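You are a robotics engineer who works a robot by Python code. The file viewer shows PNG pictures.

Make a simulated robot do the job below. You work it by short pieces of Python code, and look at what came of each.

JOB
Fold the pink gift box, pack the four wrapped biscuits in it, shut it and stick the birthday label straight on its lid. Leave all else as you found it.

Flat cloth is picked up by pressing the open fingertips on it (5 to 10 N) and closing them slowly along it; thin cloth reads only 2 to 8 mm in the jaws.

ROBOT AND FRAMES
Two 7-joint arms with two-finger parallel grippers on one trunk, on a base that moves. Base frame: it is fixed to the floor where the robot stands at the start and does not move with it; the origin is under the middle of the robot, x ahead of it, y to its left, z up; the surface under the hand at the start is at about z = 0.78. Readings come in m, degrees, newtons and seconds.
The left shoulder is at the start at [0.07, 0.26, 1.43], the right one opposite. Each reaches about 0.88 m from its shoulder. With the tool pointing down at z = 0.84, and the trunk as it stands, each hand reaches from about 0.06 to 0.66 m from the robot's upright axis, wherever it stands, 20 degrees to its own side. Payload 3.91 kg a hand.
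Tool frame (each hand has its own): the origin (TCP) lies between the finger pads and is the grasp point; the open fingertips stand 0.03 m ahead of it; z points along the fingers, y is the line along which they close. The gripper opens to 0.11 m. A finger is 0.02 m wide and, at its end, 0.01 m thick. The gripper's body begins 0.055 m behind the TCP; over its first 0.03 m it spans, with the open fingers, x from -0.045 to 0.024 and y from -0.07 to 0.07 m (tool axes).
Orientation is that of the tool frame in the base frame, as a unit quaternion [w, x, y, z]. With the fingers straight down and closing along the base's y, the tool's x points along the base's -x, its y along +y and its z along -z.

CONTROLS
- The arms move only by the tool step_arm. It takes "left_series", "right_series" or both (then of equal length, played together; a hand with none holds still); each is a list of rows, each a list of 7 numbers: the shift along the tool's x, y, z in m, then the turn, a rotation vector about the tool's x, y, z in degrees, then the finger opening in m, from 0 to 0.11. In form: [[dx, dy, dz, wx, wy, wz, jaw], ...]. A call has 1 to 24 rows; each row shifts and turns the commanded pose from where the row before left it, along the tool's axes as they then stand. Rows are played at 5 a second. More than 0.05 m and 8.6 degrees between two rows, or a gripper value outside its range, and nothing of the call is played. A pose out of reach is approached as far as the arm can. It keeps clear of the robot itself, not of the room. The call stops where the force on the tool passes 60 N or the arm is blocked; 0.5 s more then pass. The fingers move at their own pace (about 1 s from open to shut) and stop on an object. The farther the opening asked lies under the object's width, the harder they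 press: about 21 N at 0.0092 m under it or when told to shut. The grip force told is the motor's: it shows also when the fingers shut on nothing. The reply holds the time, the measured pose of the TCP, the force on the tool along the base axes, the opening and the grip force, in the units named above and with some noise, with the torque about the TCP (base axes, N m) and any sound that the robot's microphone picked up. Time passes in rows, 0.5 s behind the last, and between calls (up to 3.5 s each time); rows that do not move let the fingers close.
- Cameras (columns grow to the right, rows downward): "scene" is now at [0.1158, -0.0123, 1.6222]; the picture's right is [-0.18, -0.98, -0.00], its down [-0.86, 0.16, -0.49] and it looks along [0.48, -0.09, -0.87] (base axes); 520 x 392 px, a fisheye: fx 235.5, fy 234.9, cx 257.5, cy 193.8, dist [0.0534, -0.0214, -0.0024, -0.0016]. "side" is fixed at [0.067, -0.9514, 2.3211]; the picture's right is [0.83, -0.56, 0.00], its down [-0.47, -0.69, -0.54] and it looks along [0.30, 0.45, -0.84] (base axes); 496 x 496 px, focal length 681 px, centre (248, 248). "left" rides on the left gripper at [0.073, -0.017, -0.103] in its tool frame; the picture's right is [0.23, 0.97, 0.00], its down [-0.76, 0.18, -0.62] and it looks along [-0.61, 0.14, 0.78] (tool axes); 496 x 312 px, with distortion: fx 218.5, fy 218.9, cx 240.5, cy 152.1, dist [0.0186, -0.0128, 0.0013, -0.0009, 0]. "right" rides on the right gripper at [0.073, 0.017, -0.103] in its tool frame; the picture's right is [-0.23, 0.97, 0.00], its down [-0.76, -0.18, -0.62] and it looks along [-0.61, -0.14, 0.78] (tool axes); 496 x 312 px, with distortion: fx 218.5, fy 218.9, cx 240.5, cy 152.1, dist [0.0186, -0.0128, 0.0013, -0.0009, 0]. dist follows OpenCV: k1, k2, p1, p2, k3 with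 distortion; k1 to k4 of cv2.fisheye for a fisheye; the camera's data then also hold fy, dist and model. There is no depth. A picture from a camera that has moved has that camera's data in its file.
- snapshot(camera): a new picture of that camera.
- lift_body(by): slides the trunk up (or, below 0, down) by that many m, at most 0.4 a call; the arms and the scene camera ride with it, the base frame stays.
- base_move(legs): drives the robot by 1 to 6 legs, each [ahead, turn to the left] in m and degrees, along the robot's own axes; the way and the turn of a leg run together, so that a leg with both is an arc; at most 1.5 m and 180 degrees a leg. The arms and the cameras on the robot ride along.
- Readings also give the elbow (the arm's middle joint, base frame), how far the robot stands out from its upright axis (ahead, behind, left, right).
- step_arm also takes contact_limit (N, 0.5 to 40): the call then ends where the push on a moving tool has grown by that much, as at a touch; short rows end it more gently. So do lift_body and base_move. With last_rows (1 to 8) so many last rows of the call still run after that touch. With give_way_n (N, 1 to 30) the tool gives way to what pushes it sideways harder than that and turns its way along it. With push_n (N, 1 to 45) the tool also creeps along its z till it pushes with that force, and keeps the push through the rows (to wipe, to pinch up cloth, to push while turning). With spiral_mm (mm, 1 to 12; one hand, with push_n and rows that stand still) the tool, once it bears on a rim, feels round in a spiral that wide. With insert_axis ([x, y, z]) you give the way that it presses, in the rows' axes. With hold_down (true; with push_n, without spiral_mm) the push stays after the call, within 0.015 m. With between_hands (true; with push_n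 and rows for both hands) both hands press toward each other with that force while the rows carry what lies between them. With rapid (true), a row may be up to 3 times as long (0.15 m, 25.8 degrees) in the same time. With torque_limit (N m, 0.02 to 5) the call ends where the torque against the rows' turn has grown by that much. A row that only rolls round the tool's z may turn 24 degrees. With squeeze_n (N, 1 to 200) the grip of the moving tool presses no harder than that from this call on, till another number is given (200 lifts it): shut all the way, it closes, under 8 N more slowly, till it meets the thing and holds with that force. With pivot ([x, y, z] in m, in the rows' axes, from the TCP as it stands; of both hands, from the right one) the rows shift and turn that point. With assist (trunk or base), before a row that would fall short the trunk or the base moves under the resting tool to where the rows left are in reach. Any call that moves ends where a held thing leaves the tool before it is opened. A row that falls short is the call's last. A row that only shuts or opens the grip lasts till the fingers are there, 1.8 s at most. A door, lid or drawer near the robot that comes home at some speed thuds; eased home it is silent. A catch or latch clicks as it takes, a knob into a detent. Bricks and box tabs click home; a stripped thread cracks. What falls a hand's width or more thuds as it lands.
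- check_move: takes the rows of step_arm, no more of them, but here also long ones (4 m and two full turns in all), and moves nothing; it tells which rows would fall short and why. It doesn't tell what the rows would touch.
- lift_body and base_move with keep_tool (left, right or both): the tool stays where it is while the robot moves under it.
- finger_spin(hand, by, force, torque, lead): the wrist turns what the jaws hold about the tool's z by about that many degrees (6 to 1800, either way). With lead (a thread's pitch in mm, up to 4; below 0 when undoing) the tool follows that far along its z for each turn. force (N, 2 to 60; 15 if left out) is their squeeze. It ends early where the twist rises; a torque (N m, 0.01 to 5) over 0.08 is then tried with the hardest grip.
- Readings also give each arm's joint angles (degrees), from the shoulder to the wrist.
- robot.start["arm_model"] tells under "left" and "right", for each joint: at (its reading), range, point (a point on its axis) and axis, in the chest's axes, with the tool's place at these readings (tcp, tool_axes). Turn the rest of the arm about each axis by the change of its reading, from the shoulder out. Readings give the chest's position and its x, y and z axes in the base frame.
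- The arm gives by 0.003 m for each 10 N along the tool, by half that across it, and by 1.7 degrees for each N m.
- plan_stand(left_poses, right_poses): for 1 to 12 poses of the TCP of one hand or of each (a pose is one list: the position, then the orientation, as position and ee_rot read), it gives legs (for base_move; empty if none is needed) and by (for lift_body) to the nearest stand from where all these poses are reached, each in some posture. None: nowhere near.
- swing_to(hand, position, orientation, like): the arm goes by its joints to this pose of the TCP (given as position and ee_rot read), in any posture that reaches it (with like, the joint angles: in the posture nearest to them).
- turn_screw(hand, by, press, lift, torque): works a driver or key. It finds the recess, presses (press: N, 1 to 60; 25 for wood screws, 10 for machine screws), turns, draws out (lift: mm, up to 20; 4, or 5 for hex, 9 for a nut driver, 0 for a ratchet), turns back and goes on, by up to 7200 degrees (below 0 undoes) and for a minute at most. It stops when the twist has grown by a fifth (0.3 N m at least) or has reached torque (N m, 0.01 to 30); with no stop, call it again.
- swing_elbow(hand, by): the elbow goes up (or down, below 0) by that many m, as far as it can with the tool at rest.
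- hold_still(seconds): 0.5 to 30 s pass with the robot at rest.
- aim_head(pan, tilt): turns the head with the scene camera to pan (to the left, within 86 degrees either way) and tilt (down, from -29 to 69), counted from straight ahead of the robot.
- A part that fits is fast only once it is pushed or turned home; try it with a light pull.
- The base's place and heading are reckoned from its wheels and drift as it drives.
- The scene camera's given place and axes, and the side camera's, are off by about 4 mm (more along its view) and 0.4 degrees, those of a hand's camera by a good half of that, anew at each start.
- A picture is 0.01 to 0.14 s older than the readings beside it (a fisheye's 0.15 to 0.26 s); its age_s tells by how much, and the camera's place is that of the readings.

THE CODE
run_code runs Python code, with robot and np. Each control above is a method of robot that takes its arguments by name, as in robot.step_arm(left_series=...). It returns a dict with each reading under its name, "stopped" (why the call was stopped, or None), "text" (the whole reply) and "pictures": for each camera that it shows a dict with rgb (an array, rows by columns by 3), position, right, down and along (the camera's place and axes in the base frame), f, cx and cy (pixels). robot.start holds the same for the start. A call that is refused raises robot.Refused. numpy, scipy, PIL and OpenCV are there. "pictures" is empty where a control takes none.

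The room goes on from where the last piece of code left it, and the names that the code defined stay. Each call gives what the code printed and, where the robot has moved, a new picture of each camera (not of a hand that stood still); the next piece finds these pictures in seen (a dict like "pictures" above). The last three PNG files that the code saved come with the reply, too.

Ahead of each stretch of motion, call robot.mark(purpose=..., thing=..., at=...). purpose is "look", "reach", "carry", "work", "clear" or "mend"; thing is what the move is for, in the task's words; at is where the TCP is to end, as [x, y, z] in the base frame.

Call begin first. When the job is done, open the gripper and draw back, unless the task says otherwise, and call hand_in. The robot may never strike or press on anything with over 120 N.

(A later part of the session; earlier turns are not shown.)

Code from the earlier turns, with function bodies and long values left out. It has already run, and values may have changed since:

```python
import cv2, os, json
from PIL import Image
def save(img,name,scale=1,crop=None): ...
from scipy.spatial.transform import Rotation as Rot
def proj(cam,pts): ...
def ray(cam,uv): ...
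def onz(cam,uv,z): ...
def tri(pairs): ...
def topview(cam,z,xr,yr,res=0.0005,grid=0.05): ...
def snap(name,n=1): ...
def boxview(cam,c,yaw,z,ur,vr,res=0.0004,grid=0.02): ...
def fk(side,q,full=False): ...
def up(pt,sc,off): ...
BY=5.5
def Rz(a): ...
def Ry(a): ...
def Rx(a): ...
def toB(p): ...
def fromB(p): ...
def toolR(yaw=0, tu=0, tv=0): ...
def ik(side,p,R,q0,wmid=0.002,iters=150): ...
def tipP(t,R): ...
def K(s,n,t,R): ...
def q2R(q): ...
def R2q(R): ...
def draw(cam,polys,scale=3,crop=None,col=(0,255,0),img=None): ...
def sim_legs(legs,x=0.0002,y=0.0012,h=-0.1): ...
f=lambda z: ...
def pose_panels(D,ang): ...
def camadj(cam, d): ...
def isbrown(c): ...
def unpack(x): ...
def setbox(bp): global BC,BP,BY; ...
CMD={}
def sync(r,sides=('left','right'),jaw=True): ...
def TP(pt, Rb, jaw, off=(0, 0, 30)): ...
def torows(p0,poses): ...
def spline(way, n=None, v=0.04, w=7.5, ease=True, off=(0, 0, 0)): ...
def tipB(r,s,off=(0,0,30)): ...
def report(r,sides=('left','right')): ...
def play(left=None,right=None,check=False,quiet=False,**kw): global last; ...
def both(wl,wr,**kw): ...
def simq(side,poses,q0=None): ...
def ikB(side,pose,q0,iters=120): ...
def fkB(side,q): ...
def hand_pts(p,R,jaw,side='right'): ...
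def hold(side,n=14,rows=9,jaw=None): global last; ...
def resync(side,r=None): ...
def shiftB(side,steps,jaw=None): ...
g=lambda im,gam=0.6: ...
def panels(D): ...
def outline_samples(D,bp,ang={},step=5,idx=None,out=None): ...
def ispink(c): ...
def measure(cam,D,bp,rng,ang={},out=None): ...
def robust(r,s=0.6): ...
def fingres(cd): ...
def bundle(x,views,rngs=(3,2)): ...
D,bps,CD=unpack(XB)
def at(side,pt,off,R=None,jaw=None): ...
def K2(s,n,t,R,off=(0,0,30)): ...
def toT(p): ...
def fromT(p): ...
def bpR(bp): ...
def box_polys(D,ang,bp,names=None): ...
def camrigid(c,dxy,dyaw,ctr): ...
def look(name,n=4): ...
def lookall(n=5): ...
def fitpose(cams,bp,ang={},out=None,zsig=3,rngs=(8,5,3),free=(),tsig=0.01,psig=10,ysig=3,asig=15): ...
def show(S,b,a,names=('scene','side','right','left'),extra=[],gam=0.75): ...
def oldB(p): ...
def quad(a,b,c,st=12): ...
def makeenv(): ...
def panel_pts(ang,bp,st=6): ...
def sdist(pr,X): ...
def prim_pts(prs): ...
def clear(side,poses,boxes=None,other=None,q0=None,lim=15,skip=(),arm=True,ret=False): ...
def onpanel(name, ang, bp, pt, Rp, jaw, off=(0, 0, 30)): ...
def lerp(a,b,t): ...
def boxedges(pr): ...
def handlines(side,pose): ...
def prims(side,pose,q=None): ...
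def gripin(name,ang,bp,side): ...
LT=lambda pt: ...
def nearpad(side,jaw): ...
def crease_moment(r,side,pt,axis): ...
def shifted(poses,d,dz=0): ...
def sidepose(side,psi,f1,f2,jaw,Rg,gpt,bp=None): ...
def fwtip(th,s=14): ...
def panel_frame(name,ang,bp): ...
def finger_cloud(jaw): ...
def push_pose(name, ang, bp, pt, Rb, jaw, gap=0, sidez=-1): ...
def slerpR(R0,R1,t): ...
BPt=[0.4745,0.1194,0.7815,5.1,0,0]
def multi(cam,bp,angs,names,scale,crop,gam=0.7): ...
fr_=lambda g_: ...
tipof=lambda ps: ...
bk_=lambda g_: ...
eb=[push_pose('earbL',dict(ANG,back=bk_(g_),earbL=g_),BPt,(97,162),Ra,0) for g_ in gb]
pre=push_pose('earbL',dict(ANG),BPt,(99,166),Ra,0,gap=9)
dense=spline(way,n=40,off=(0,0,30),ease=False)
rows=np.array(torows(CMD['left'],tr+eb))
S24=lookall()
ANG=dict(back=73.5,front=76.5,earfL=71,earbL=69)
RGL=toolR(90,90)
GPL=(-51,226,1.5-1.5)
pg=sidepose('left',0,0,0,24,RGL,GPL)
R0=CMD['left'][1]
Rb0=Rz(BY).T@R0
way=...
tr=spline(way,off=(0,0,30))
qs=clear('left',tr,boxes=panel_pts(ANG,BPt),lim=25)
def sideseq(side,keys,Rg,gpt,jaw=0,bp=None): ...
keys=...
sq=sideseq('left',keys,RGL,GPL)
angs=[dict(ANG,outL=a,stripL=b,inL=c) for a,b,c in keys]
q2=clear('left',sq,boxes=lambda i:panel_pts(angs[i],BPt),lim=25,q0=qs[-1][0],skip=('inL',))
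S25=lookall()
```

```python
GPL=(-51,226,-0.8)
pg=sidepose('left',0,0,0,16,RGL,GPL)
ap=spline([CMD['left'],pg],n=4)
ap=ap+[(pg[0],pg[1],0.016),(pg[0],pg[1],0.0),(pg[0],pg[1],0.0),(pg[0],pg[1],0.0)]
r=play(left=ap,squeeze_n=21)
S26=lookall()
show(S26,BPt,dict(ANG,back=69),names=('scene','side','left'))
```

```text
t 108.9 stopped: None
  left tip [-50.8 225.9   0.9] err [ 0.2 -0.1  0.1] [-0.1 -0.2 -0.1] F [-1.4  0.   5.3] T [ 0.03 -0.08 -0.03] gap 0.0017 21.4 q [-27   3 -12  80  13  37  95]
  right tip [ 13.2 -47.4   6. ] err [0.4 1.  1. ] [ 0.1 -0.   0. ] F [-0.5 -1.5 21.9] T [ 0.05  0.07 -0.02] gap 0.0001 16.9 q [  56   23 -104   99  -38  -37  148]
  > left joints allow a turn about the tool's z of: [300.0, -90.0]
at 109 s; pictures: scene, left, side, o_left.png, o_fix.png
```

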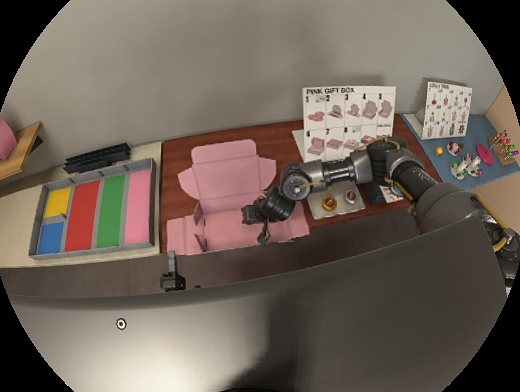

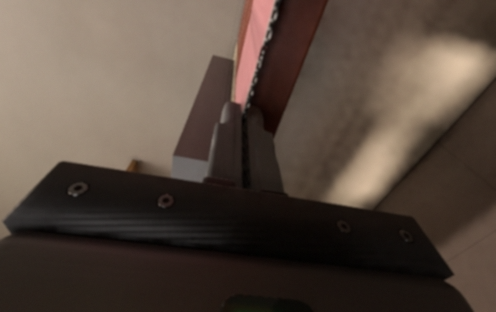

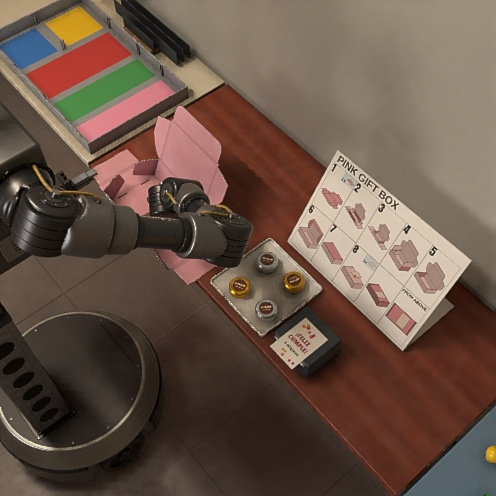

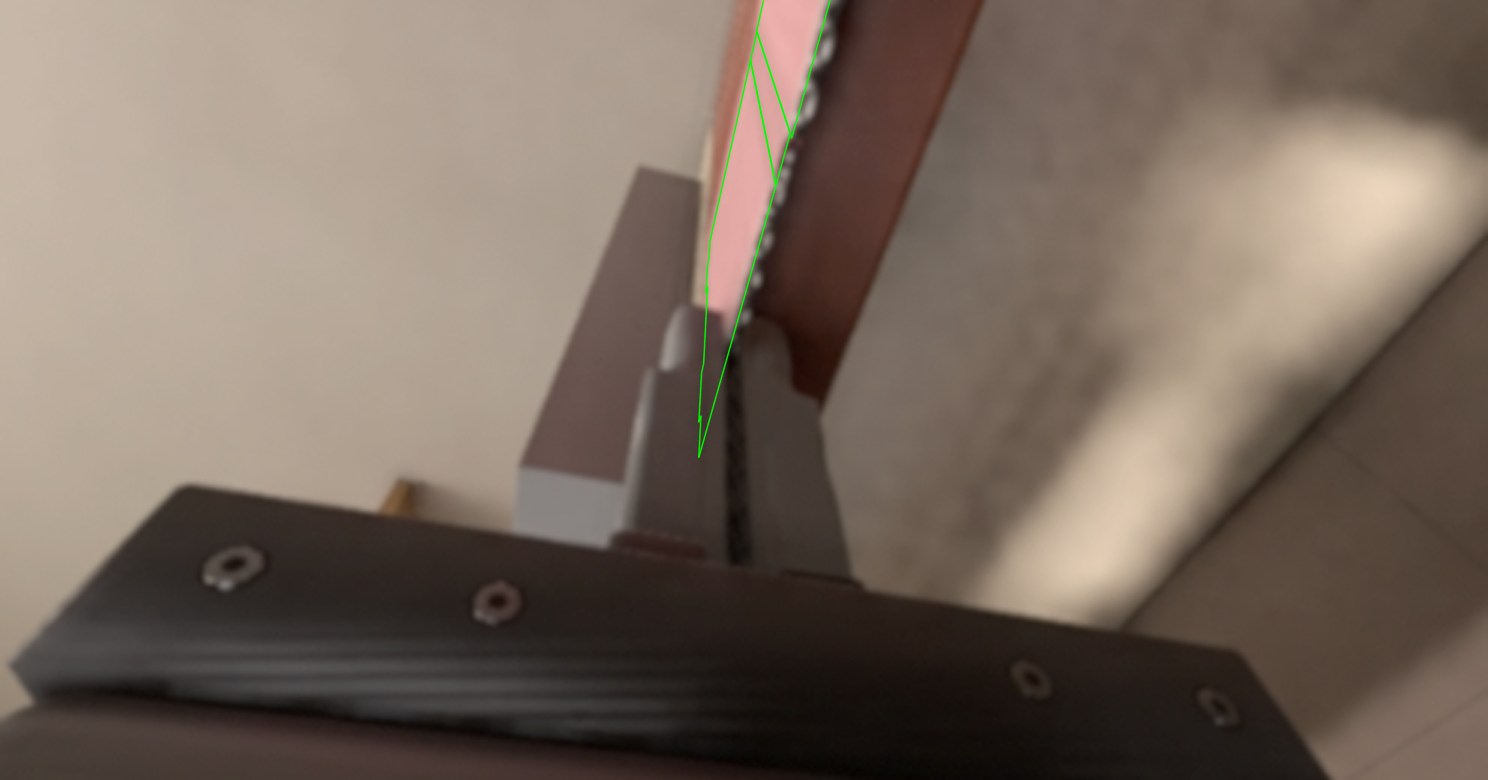

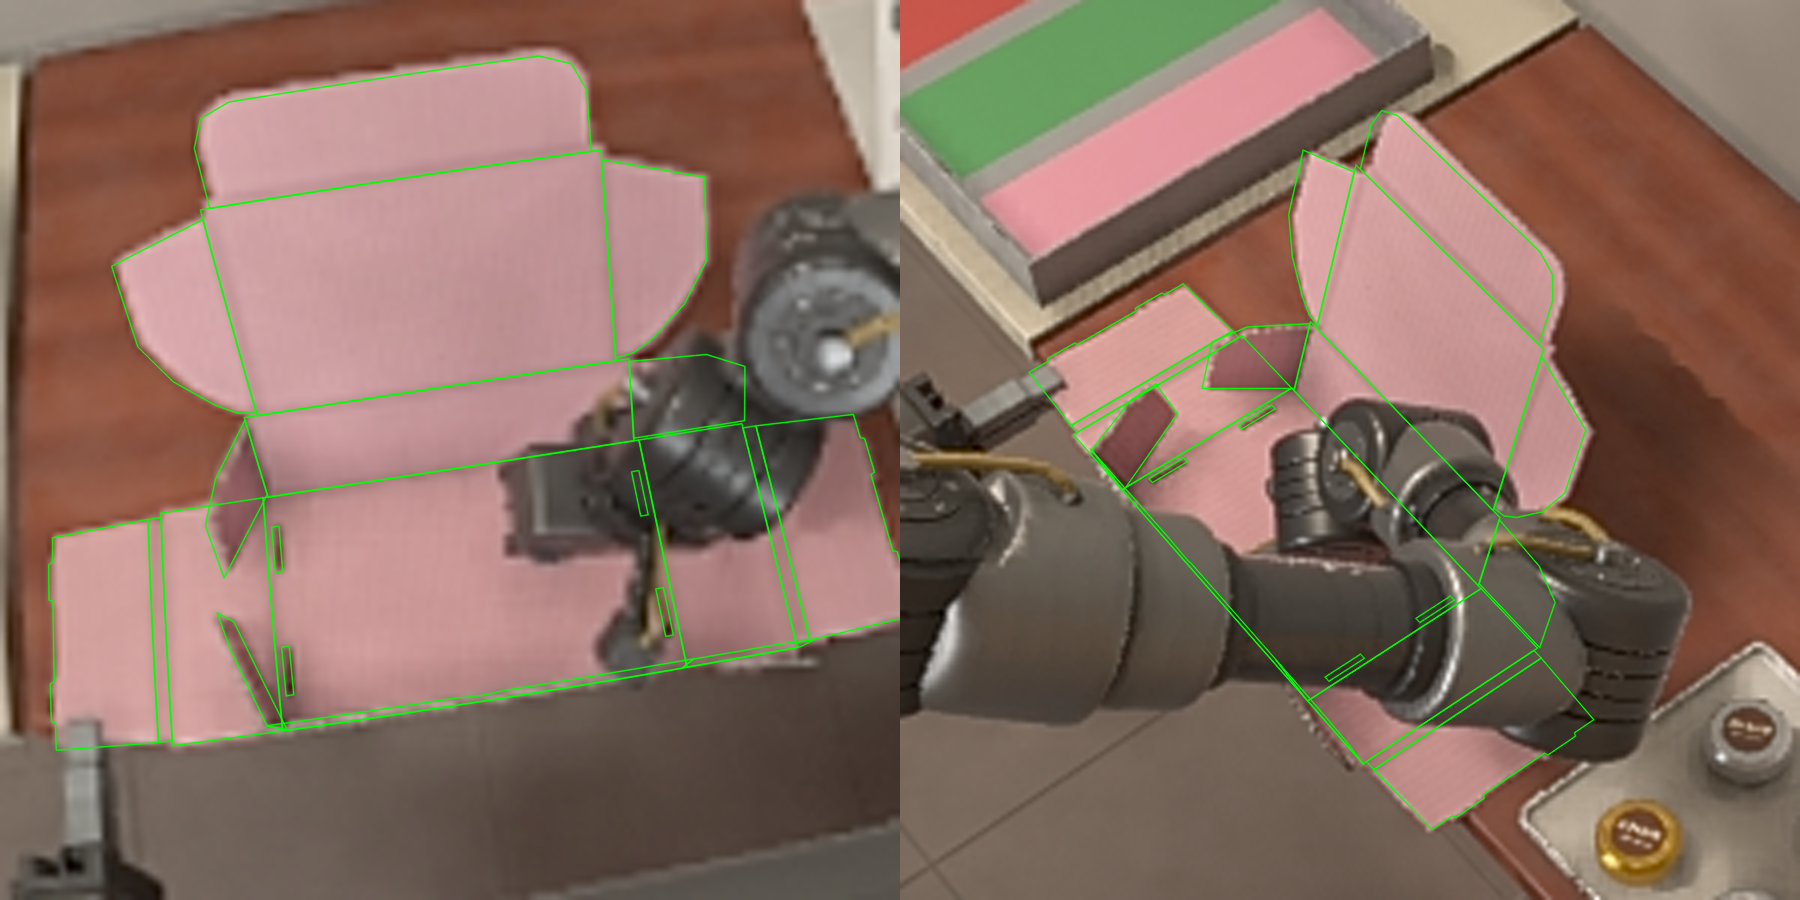

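```python
ANG['back']=68.5
GPL=(-51,226,0)
th=[3,9,17,25,33,41,49,57,65,73,81,89,97,105,111,114]
keys=[(0,t*0.51,t*0.49) for t in th]
sq=sideseq('left',keys,RGL,GPL)
robot.mark(purpose='work',thing='pink gift box: crease and raise the left side wall',at=[float(a) for a in sq[-1][0]])
play(left=sq,check=True)
r=play(left=sq)
S27=lookall()
a=dict(ANG,outL=0,stripL=keys[-1][1],inL=keys[-1][2])
show(S27,BPt,a,names=('scene','side','left'))
print(crease_moment(r,'left',(-50,180,4),(1,0,0)))
```

```text
16 rows: every row is in reach
t 112.6 stopped: None
  left tip [-51.1 165.2  45.5] err [-0.1  2.1 -1.2] [ 0.3 -0.1 -0.1] F [-1.   1.7  1. ] T [ 0.01 -0.2  -0.06] gap 0.0017 20.5 q [-25   9 -38  89  42  26 -14]
  right tip [ 13.2 -47.3   6. ] err [0.4 1.1 1. ] [ 0.1 -0.   0. ] F [-1.1 -1.8 20.8] T [0.09 0.09 0.02] gap 0.0001 16.4 q [  56   23 -104   99  -38  -37  149]
  > left joints allow a turn about the tool's z of: [170.0, -180.0]
(np.float64(-0.07282650975979306), array([-0.95,  1.69,  1.  ]), array([ 0.01, -0.2 , -0.06]))
at 113 s; pictures: scene, left, side, o_left.png, o_fix.png
```

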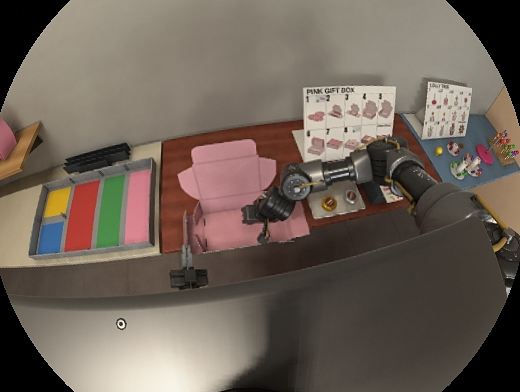

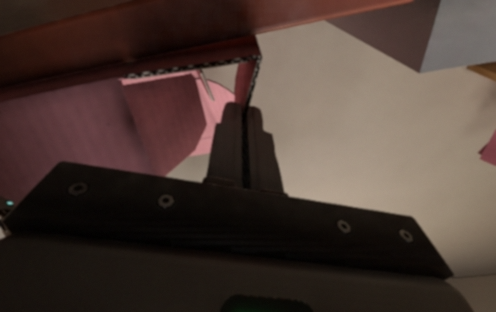

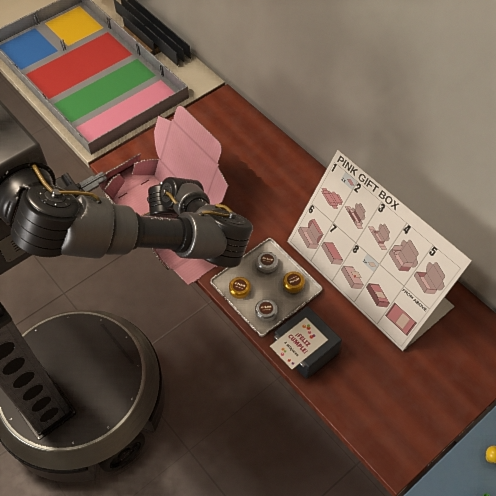

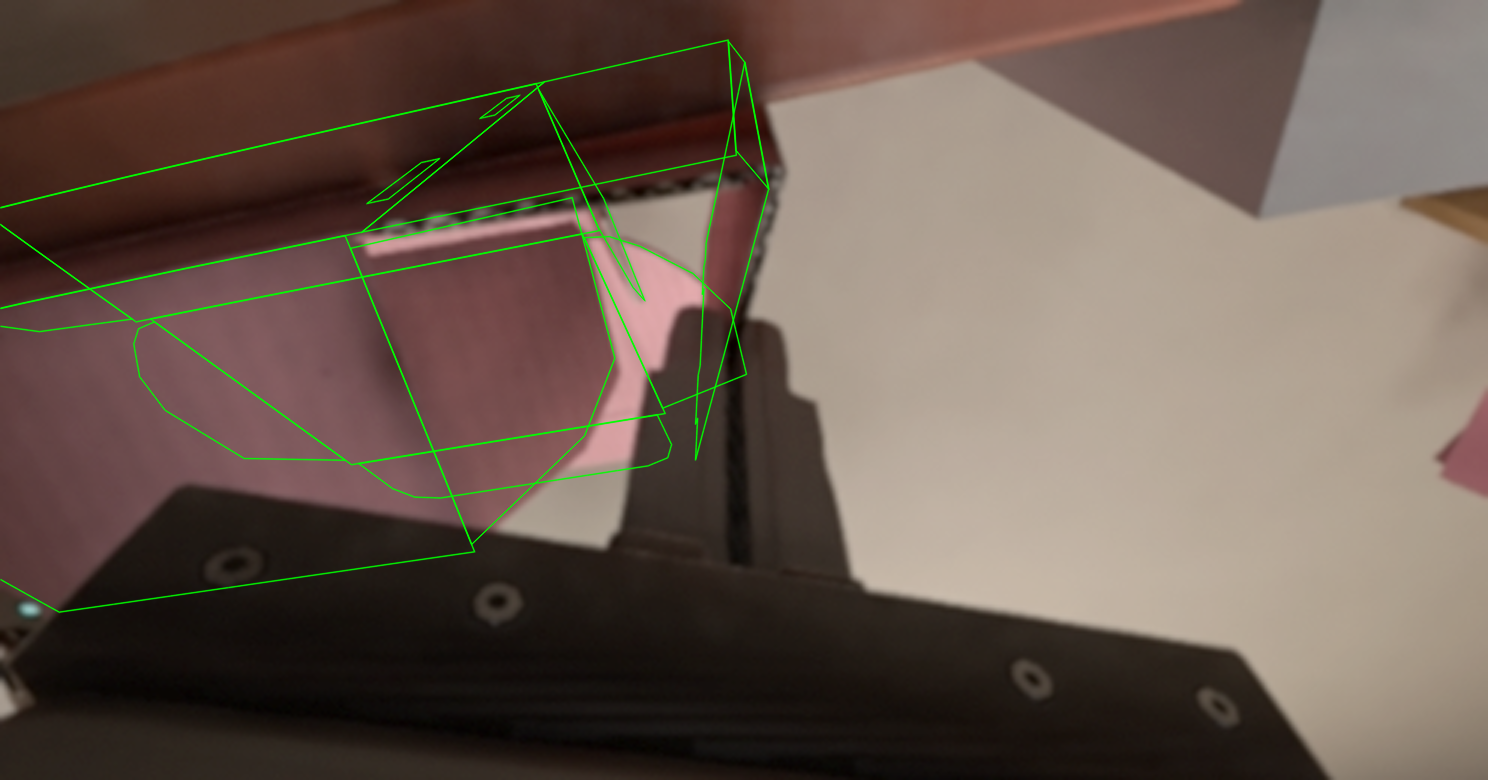

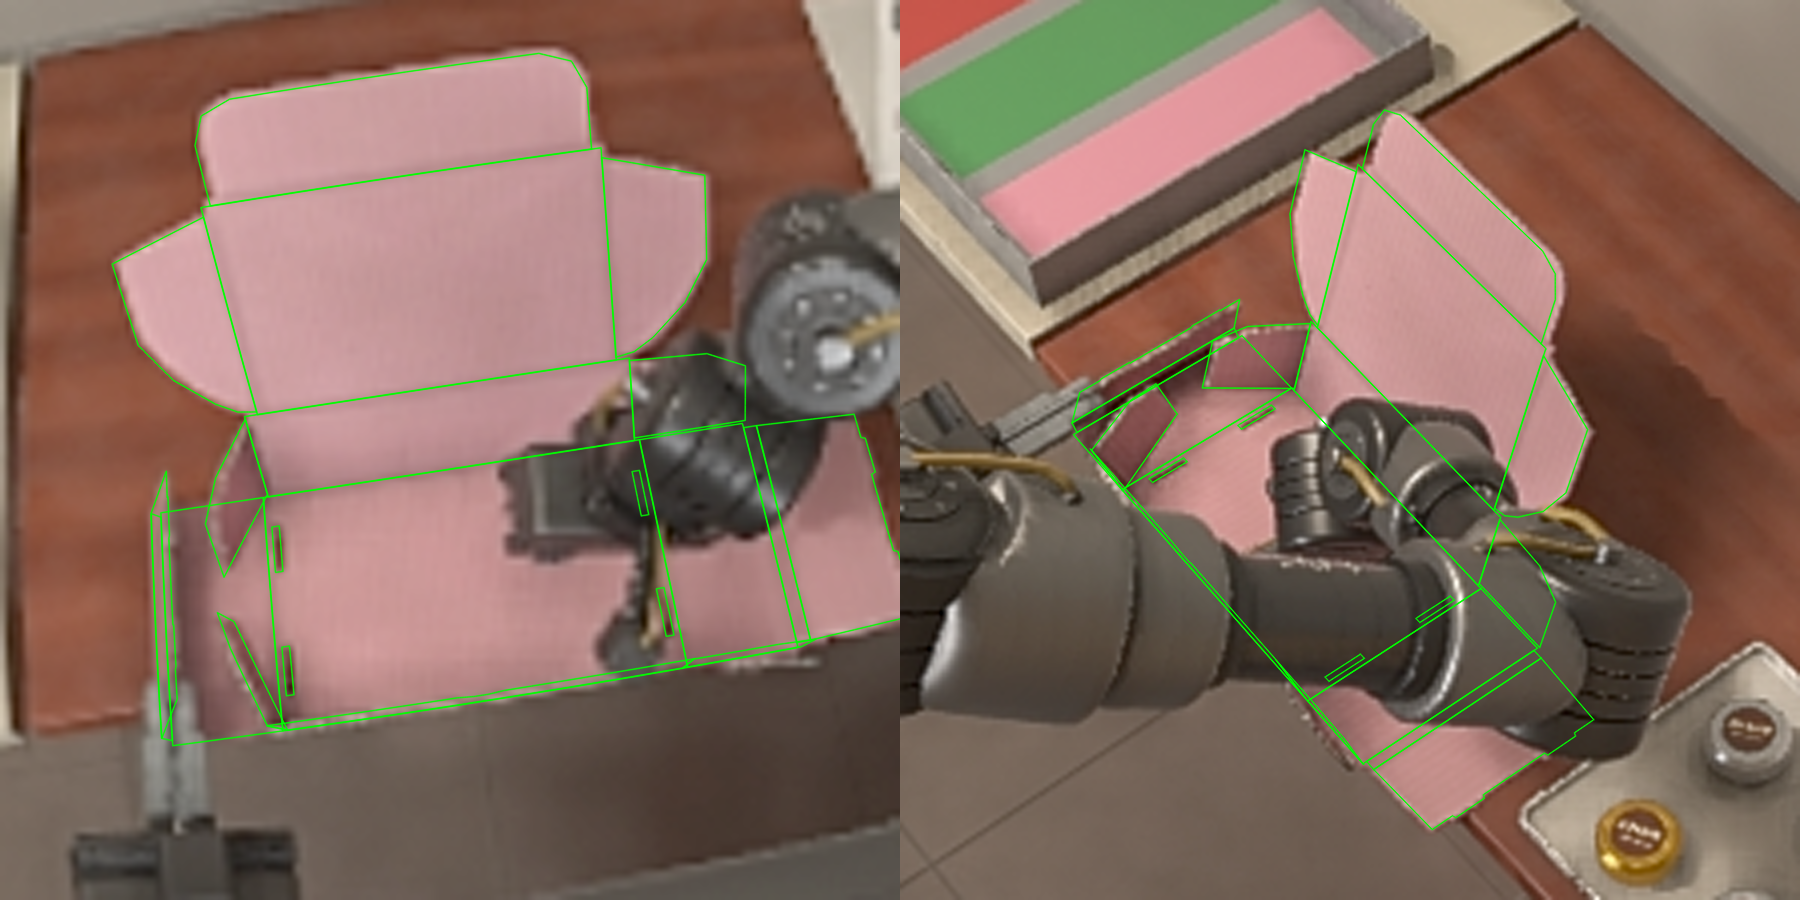

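```python
c=look('left',8)
def boost(img,gam=0.5): return g(img,gam)
cc=dict(c);cc['rgb']=boost(c['rgb'])
crop=(110,20,300,130)
im0=cv2.resize(np.ascontiguousarray(cc['rgb'][crop[1]:crop[3],crop[0]:crop[2]]),None,fx=8,fy=8,interpolation=cv2.INTER_CUBIC)
# front-edge plane view (u=-70)
def planeview(cam,u,vr,zr,res=0.15,grid=10,gam=0.5):
    vv=np.arange(vr[0],vr[1],res*np.sign(vr[1]-vr[0])); zz=np.arange(zr[1],zr[0],-res)
    V,Z=np.meshgrid(vv,zz); pts=fromB(np.c_[np.full(V.size,u),V.ravel(),Z.ravel()]/1000)
    uv=proj(cam,pts).reshape(*V.shape,2).astype(np.float32)
    im=cv2.remap(g(cam['rgb'],gam),uv[...,0],uv[...,1],cv2.INTER_CUBIC)
    for v in np.arange(np.ceil(min(vr)/grid)*grid,max(vr),grid):
        i=int(np.argmin(abs(vv-v))); im[::6,i]=(0,255,0); cv2.putText(im,'%d'%v,(i+2,12),0,0.45,(255,255,0),1)
    for z in np.arange(np.ceil(zr[0]/grid)*grid,zr[1],grid):
        i=int(np.argmin(abs(zz-z))); im[i,::6]=(0,255,0); cv2.putText(im,'%d'%z,(2,i-2),0,0.45,(255,255,0),1)
    return im
Image.fromarray(im0).save('z1.png')
Image.fromarray(planeview(c,-71,(200,95),(-15,65),0.09)).save('z2.png')
```

```text
at 113 s; pictures: z1.png, z2.png
```

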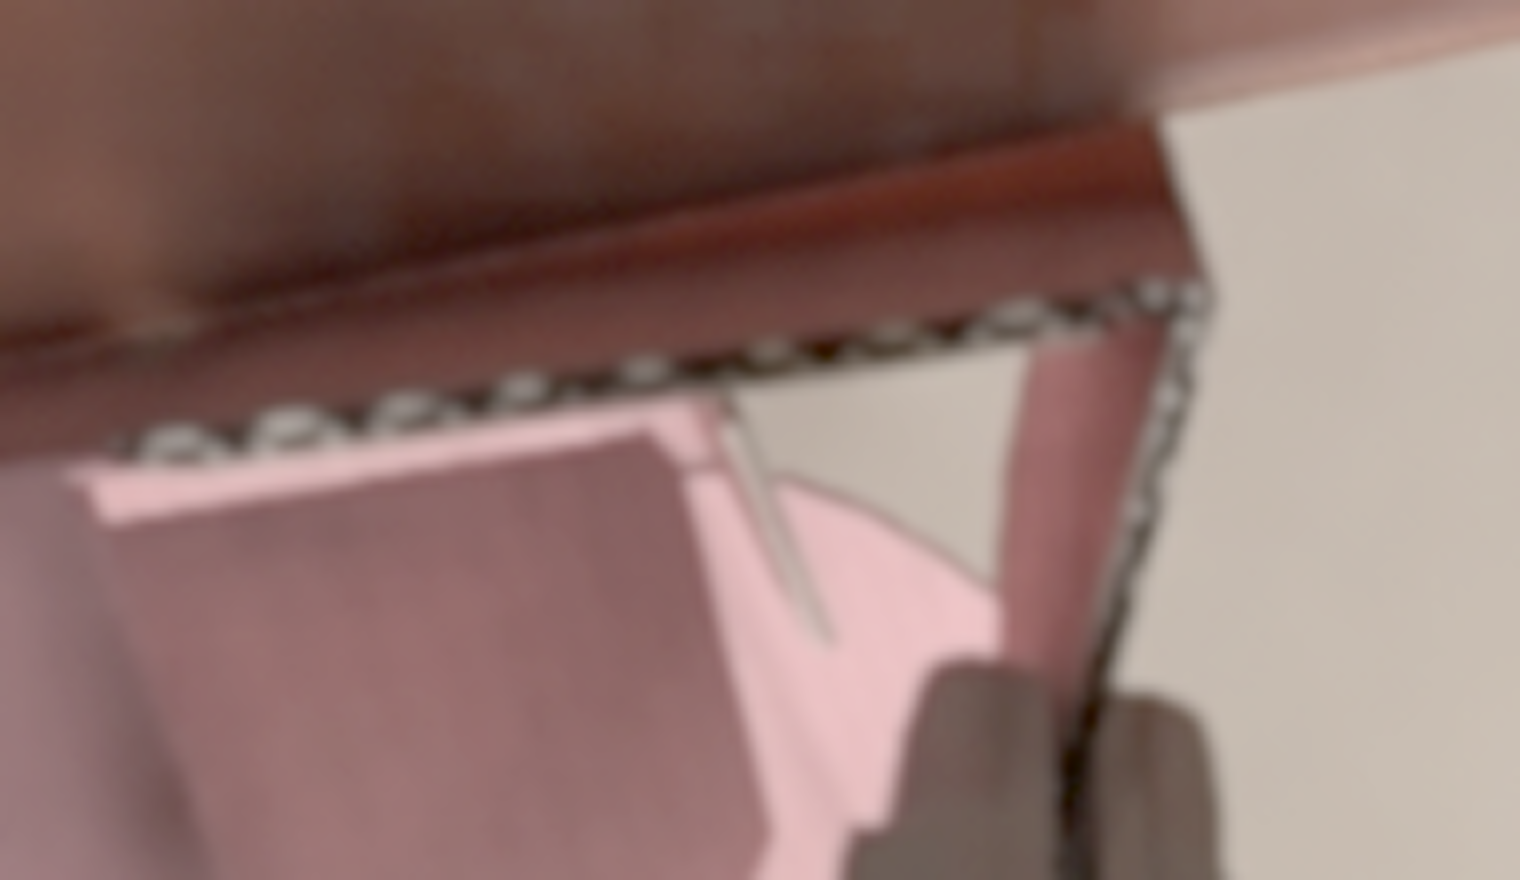

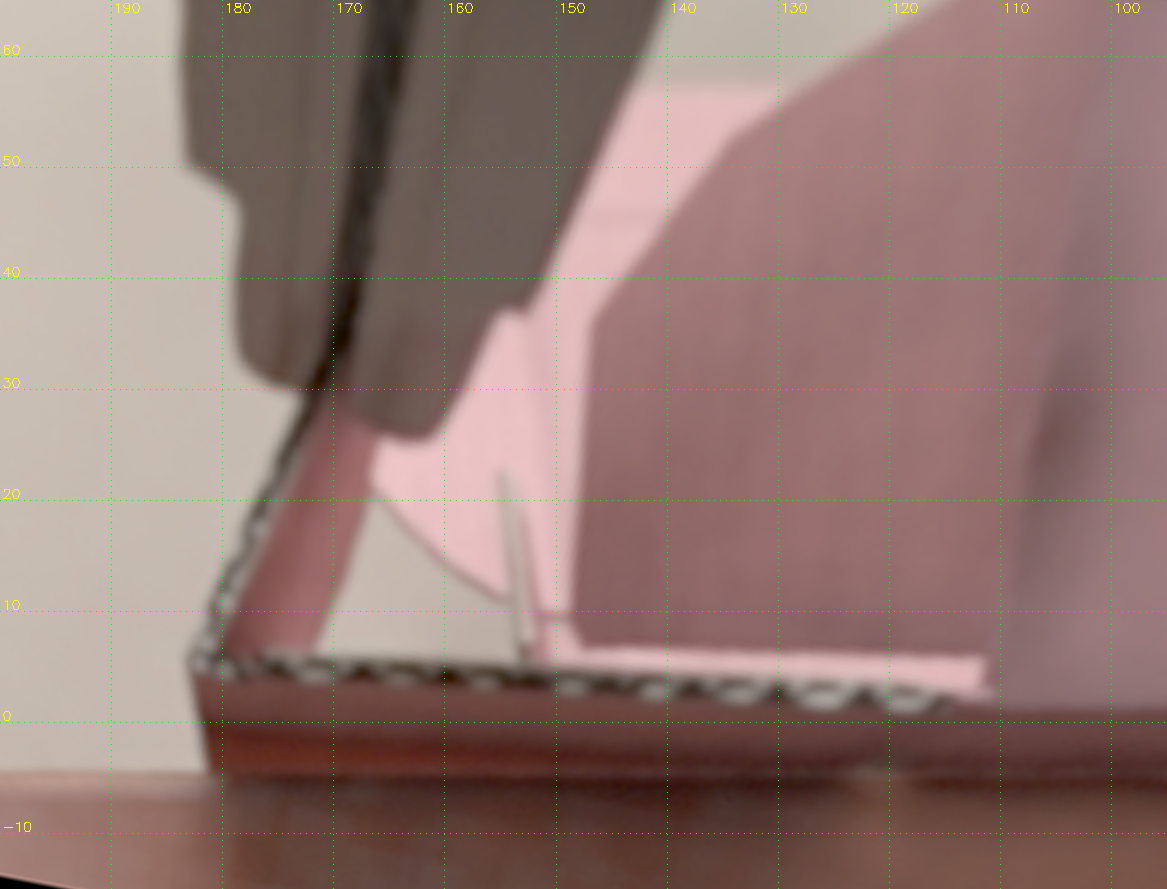

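```python
def planar(side,hv,hz,th,jaw=0,u=-51,s=43.5):
    sg=1 if side=='left' else -1
    Rg=toolR(90*sg,90)
    return TP((u,sg*(hv+s*np.cos(np.radians(th))),hz+s*np.sin(np.radians(th))),Rx(sg*th)@Rg,jaw)
print(tipof(planar('left',180.8,7,114)),tipof(CMD['left']),np.degrees(Rot.from_matrix(CMD['left'][1].T@planar('left',180.8,7,114)[1]).magnitude()))
ks=[(180.8,6.8,118),(180.8,6.4,126),(180.8,6,134),(180.8,5.6,142),(180.8,5.2,149),(180.8,5,154),(180.8,5,156)]
sq=[planar('left',*k) for k in ks]
sq+= [sq[-1]]*2
r=play(left=sq)
c=look('left',8)
Image.fromarray(planeview(c,-71,(200,95),(-15,65),0.09)).save('z2.png')
print(crease_moment(r,'left',(-50,182,5),(1,0,0)))
```

```text
[-51.         163.10695603  46.73922741] [-51.         163.13982509  46.66363242] 1.6657565136069e-14
t 114.4 stopped: None
  left tip [-52.2 141.9  21.8] err [-1.2  1.  -0.9] [ 0.   0.  -0.2] F [-1.4  3.5  0.3] T [ 0.01 -0.06 -0.04] gap 0.0017 20.9 q [-20   8 -46  79  52  26 -49]
  right tip [ 13.2 -47.3   6. ] err [0.4 1.1 1. ] [ 0.1 -0.   0. ] F [-0.9 -2.  21.7] T [ 0.03  0.08 -0.02] gap 0.0001 16.6 q [  56   23 -104   99  -38  -37  149]
  > left joints allow a turn about the tool's z of: [140.0, -180.0]
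(np.float64(-0.09072911363270174), array([-1.91,  3.39,  1.21]), array([ 0.01, -0.06, -0.04]))
at 114 s; pictures: scene, left, side, z2.png
```

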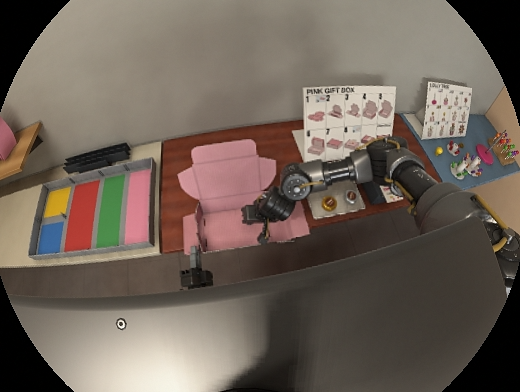

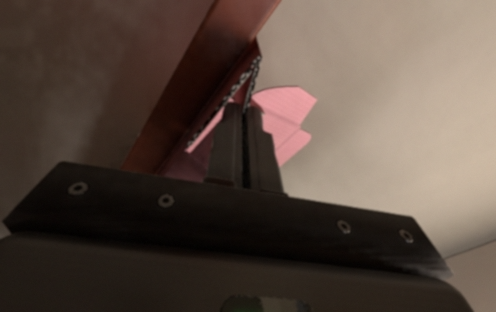

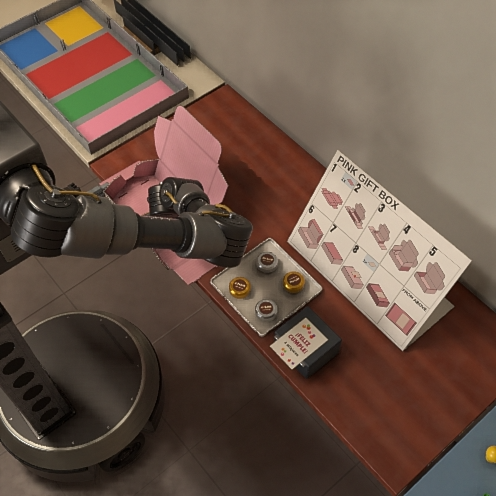

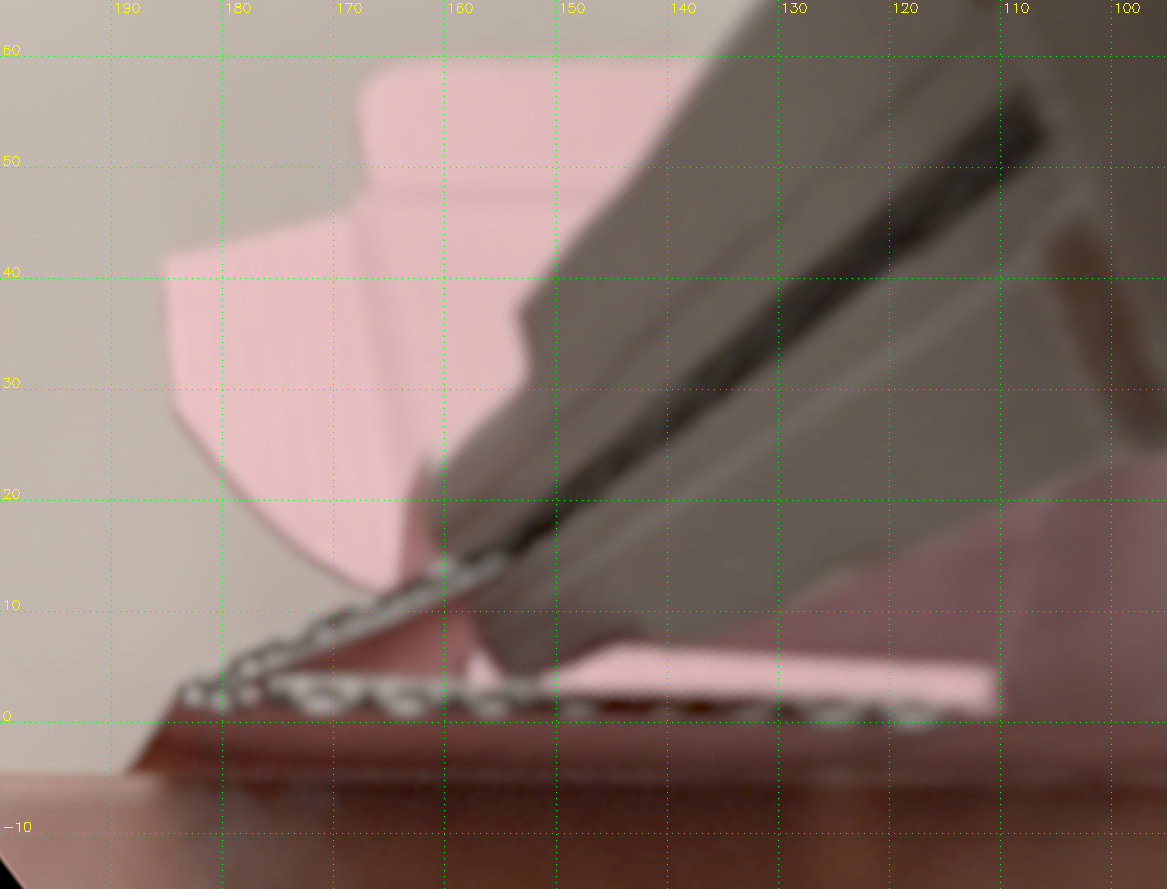

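```python
D['Ts']=7; D['Hi']=61.5
def wallpose(side,psi,th,jaw=0,u=-51,r=69.3,s=43.5):
    return planar(side,113+r*np.cos(np.radians(psi)),1.5+r*np.sin(np.radians(psi)),th,jaw,u,s)
ks=[(5,152),(9,145),(15,138),(22,133),(30,131),(39,132),(48,135),(57,140),(66,146),(74,151),(80,155),(82,156)]
sq=[wallpose('left',*k) for k in ks]
angs=[dict(ANG,outL=a,stripL=3,inL=b-a-3,earfL=max(71,a),earbL=max(71,a)) for a,b in ks]
clear('left',sq,boxes=lambda i:panel_pts(angs[i],BPt),lim=14,skip=('inL',))
rows=np.array(torows(CMD['left'],sq)); print(np.linalg.norm(rows[:,:3],axis=1).round(3),np.linalg.norm(rows[:,3:6],axis=1).round(1))
play(left=sq,check=True)
```

```text
left 12 rows; near: F-/earfL 4@7, F-/outL 5@0, F-/front 5@11, f-/earfL 6@6, f-/outL 11@0, f+/earfL 14@0, f-/front 14@11
   q end [-21   5 -52  93  52  19 -63] min margin 28 max err 0.0000
[0.006 0.01  0.011 0.011 0.01  0.011 0.011 0.012 0.012 0.011 0.009 0.003] [4. 7. 7. 5. 2. 1. 3. 5. 6. 5. 4. 1.]
12 rows: every row is in reach
at 114 s; pictures: scene, side
```

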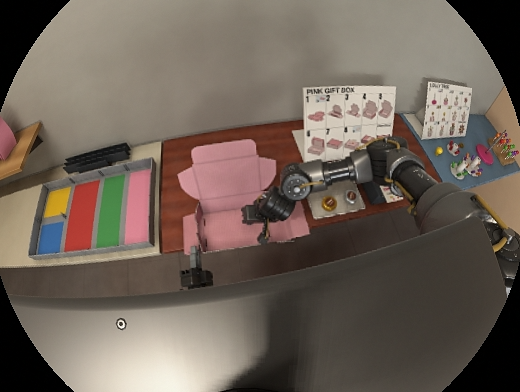

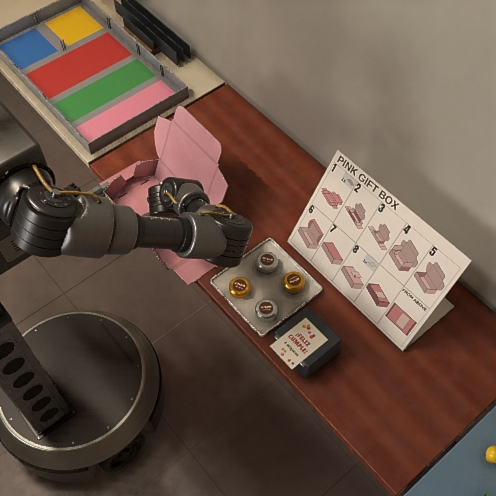

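```python
robot.mark(purpose='work',thing='pink gift box: raise the left side wall',at=[float(a) for a in sq[-1][0]])
r=play(left=sq)
S28=lookall(8)
show(S28,BPt,angs[-1],names=('scene','side'))
Image.fromarray(planeview(S28['left'],-71,(170,50),(-15,110),0.12)).save('z2.png')
print(crease_moment(r,'left',(-50,113,1.5),(1,0,0)))
```

```text
t 117.2 stopped: None
  left tip [-52.3  83.9  88.2] err [-1.3  0.8  0.4] [-0.   0.1  0.3] F [-4.2  1.7  0.6] T [ 0.03 -0.06 -0.06] gap 0.0017 21.2 q [-22   5 -51  93  52  19 -64]
  right tip [ 13.2 -47.3   6. ] err [0.4 1.1 1. ] [ 0.1 -0.   0. ] F [ 0.9 -1.9 22. ] T [0.02 0.05 0.04] gap 0.0001 16.9 q [  56   23 -104   99  -38  -37  148]
  > left joints allow a turn about the tool's z of: [120.0, -160.0]
(np.float64(-0.12844896136220996), array([-4.17,  1.68,  0.6 ]), array([ 0.03, -0.06, -0.06]))
at 117 s; pictures: scene, left, side, o_fix.png, z2.png
```

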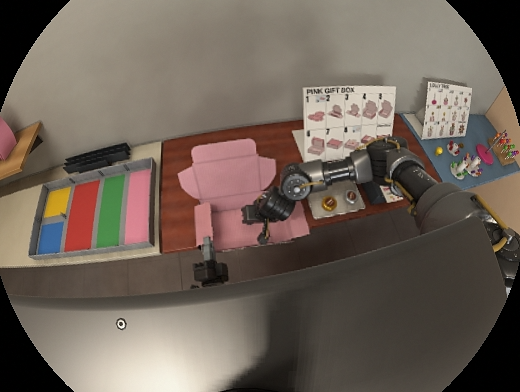

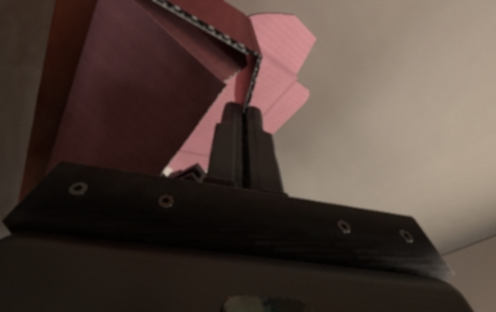

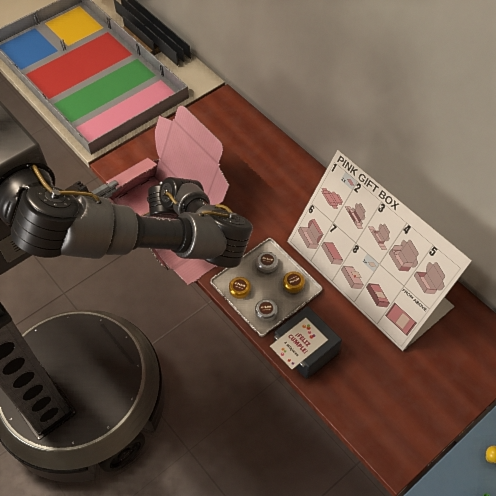

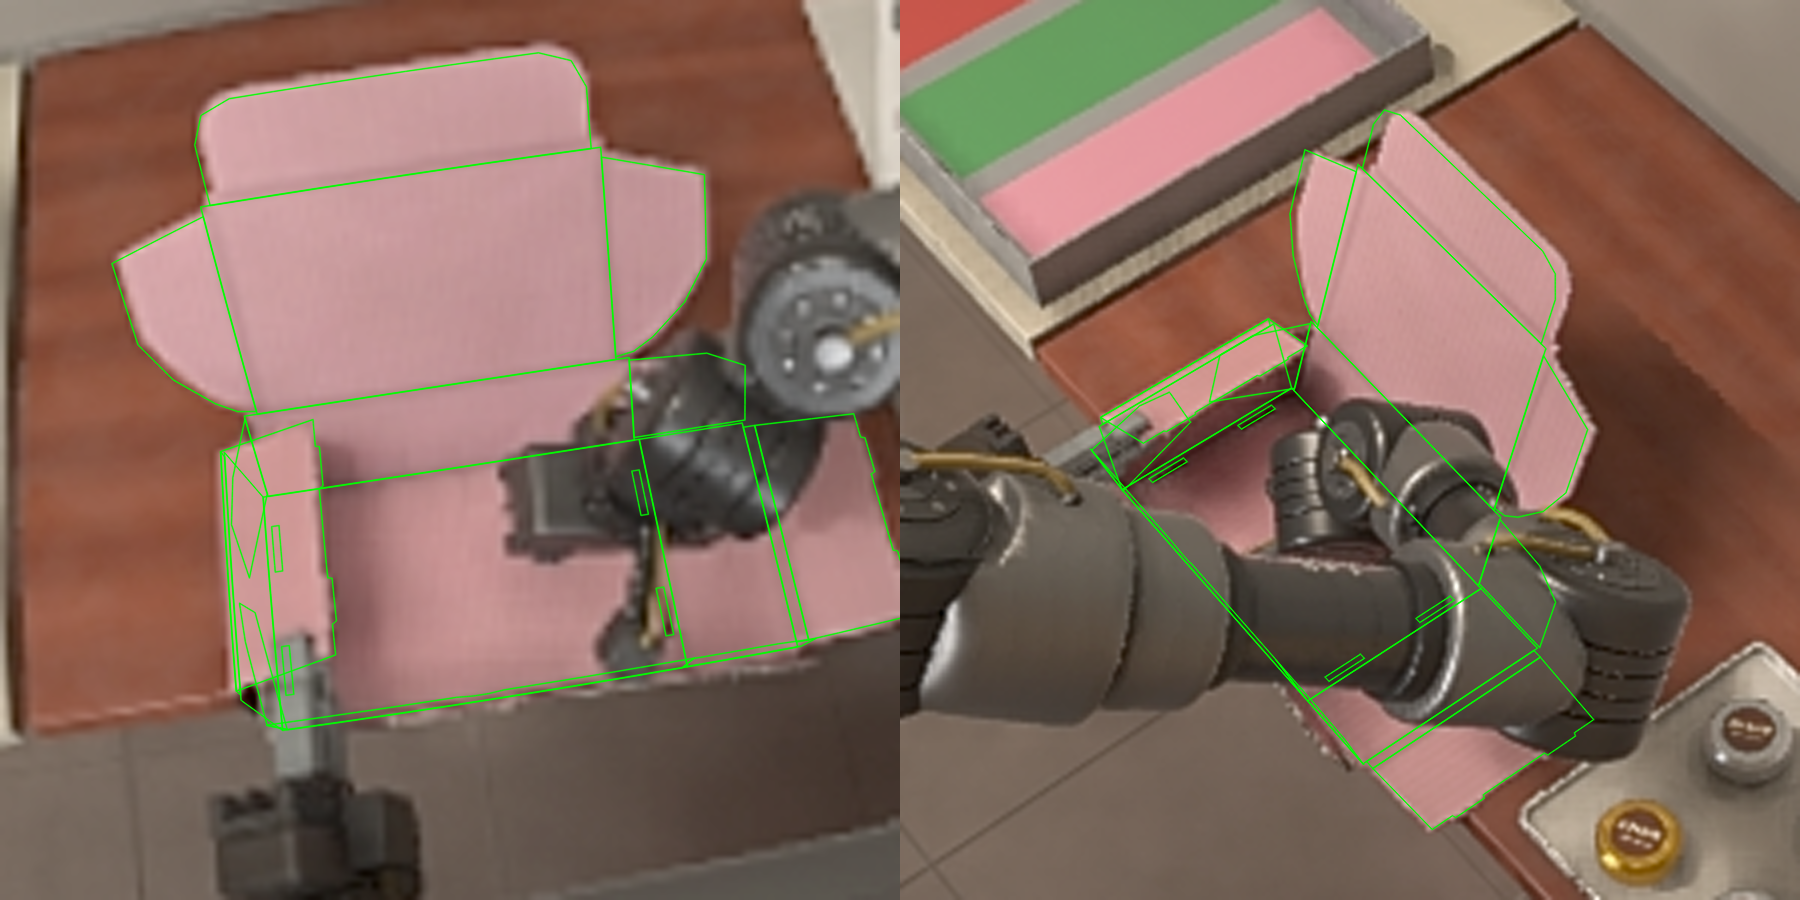

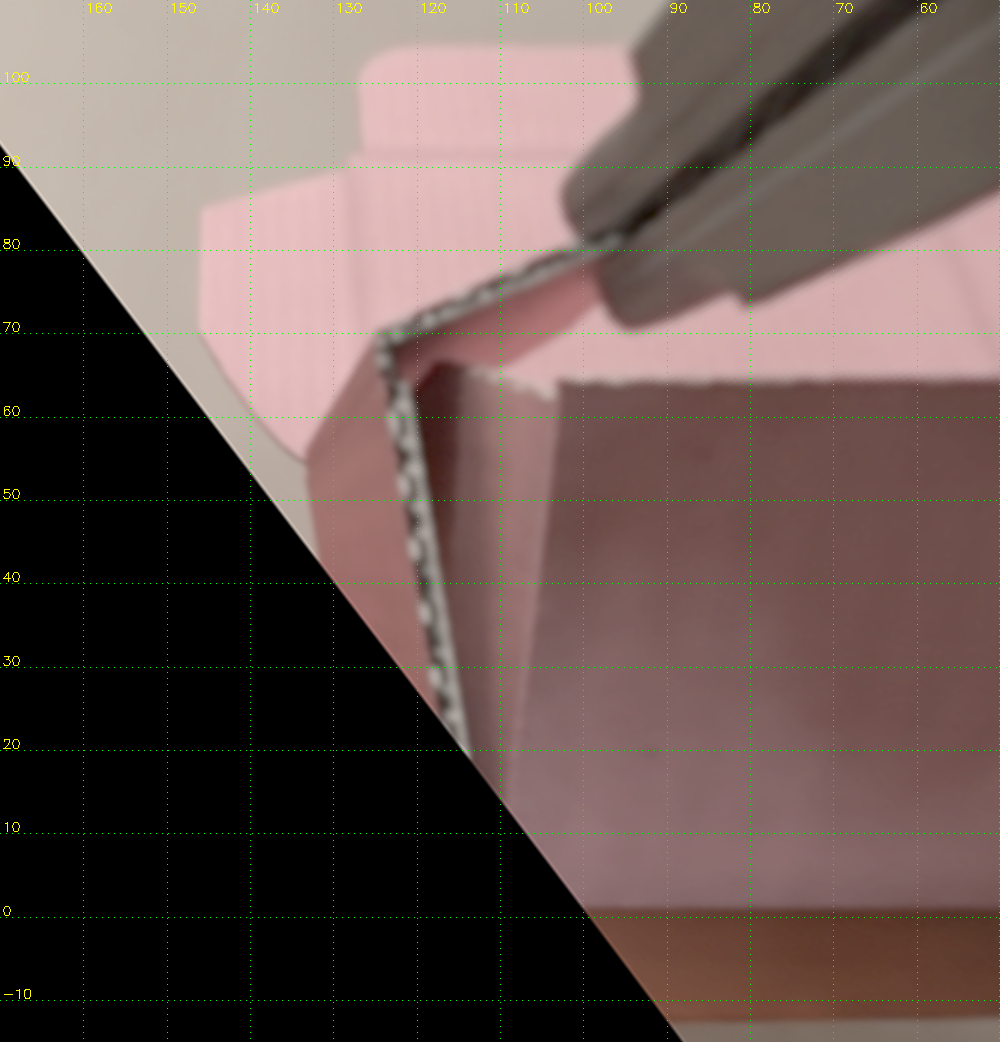

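```python
def strad(side,pv,pz,tau,J,u=0,tu=6):
    # outer fingertip's pad edge at (u, pv, pz); tool points inward by tau
    sg=1 if side=='left' else -1
    return TP((u,sg*pv,pz),toolR(0,tu,-sg*tau),J,off=(0,sg*J/2,30))
p0=CMD['left']; Rb0=Rz(BY).T@p0[1]
RT=toolR(0,6,-38)
print('turn',np.degrees(Rot.from_matrix(Rb0.T@RT).as_rotvec()),np.degrees(Rot.from_matrix(Rb0.T@RT).magnitude()))
rel=[(p0[0],p0[1],0.016)]
t0=tipof(p0)
preB=strad('left',203,72,38,92)
print(tipof(preB))
way=[(p0[0],p0[1],0.016),TP(t0+[-24,3,3],Rb0,20),TP((-78,112,122),slerpR(Rb0,RT,0.25),40),TP((-45,150,135),slerpR(Rb0,RT,0.62),70),TP((-8,172,114),slerpR(Rb0,RT,0.93),92),preB]
tr=spline(way,off=(0,0,30))
for a in (dict(ANG,outL=45,inL=85,earfL=75,earbL=75),dict(ANG,outL=55,inL=65,earfL=75,earbL=75)):
    qs=clear('left',tr,boxes=panel_pts(a,BPt),lim=25)
for q in qs[::2]: print(np.round(q[0]).astype(int),end=' ')
print([ (tipof(p).round(0),round(p[2]*1000)) for p in tr[:8]])
play(left=rel+tr,check=True)
```

```text
turn [ 74.44651288  58.16399046 -82.68122889] 125.54488710547864
[-8.15413377e-15  1.66751505e+02  1.00320428e+02]
left 22 rows; near: F-/front 4@0, f-/front 6@0, f+/inL 22@2, F-/earfL 24@0, f-/inL 24@9
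   q end [   9  -21   23  112   27 -114  -43] min margin 0 max err 0.0786
left 22 rows; near: F-/front 4@0, f-/front 6@0, f-/inL 13@11, f+/inL 15@3, F-/earfL 24@0
   q end [   9  -21   23  112   27 -114  -43] min margin 0 max err 0.0786
[-24   6 -52  94  52  21 -64] [-26   7 -52 101  52  15 -65] [-28   7 -52 115  53  -3 -64] [-28   6 -50 125  55 -20 -64] [-27   4 -45 133  57 -38 -65] [-24  -4 -36 137  61 -57 -72] [-24 -22   7 138 -23 -79 -19] [-13  -5 -15 136  36 -95 -41] [  -5   -3  -12  130   52 -109  -48] [   1   -9    1  122   49 -114  -49] [   7  -19   19  114   32 -114  -45] [(array([-70.,  85.,  90.]), 19), (array([-76.,  87.,  94.]), 23), (array([-78.,  92., 101.]), 27), (array([-78.,  98., 109.]), 31), (array([-78., 104., 116.]), 35), (array([-78., 110., 121.]), 39), (array([-77., 116., 124.]), 43), (array([-75., 121., 127.]), 47)]
23 rows: left hand would fall short: row 14, 15, 16, 17, 18, 19, 20, 21, 22, 23 (row 14: the arm can't take that pose from this posture; short by 0.01 m and 6.0 degrees; another posture of the arm reaches the last pose; with assist the robot looks for a place from which the rows are in reach)
at 117 s; pictures: scene, side
```

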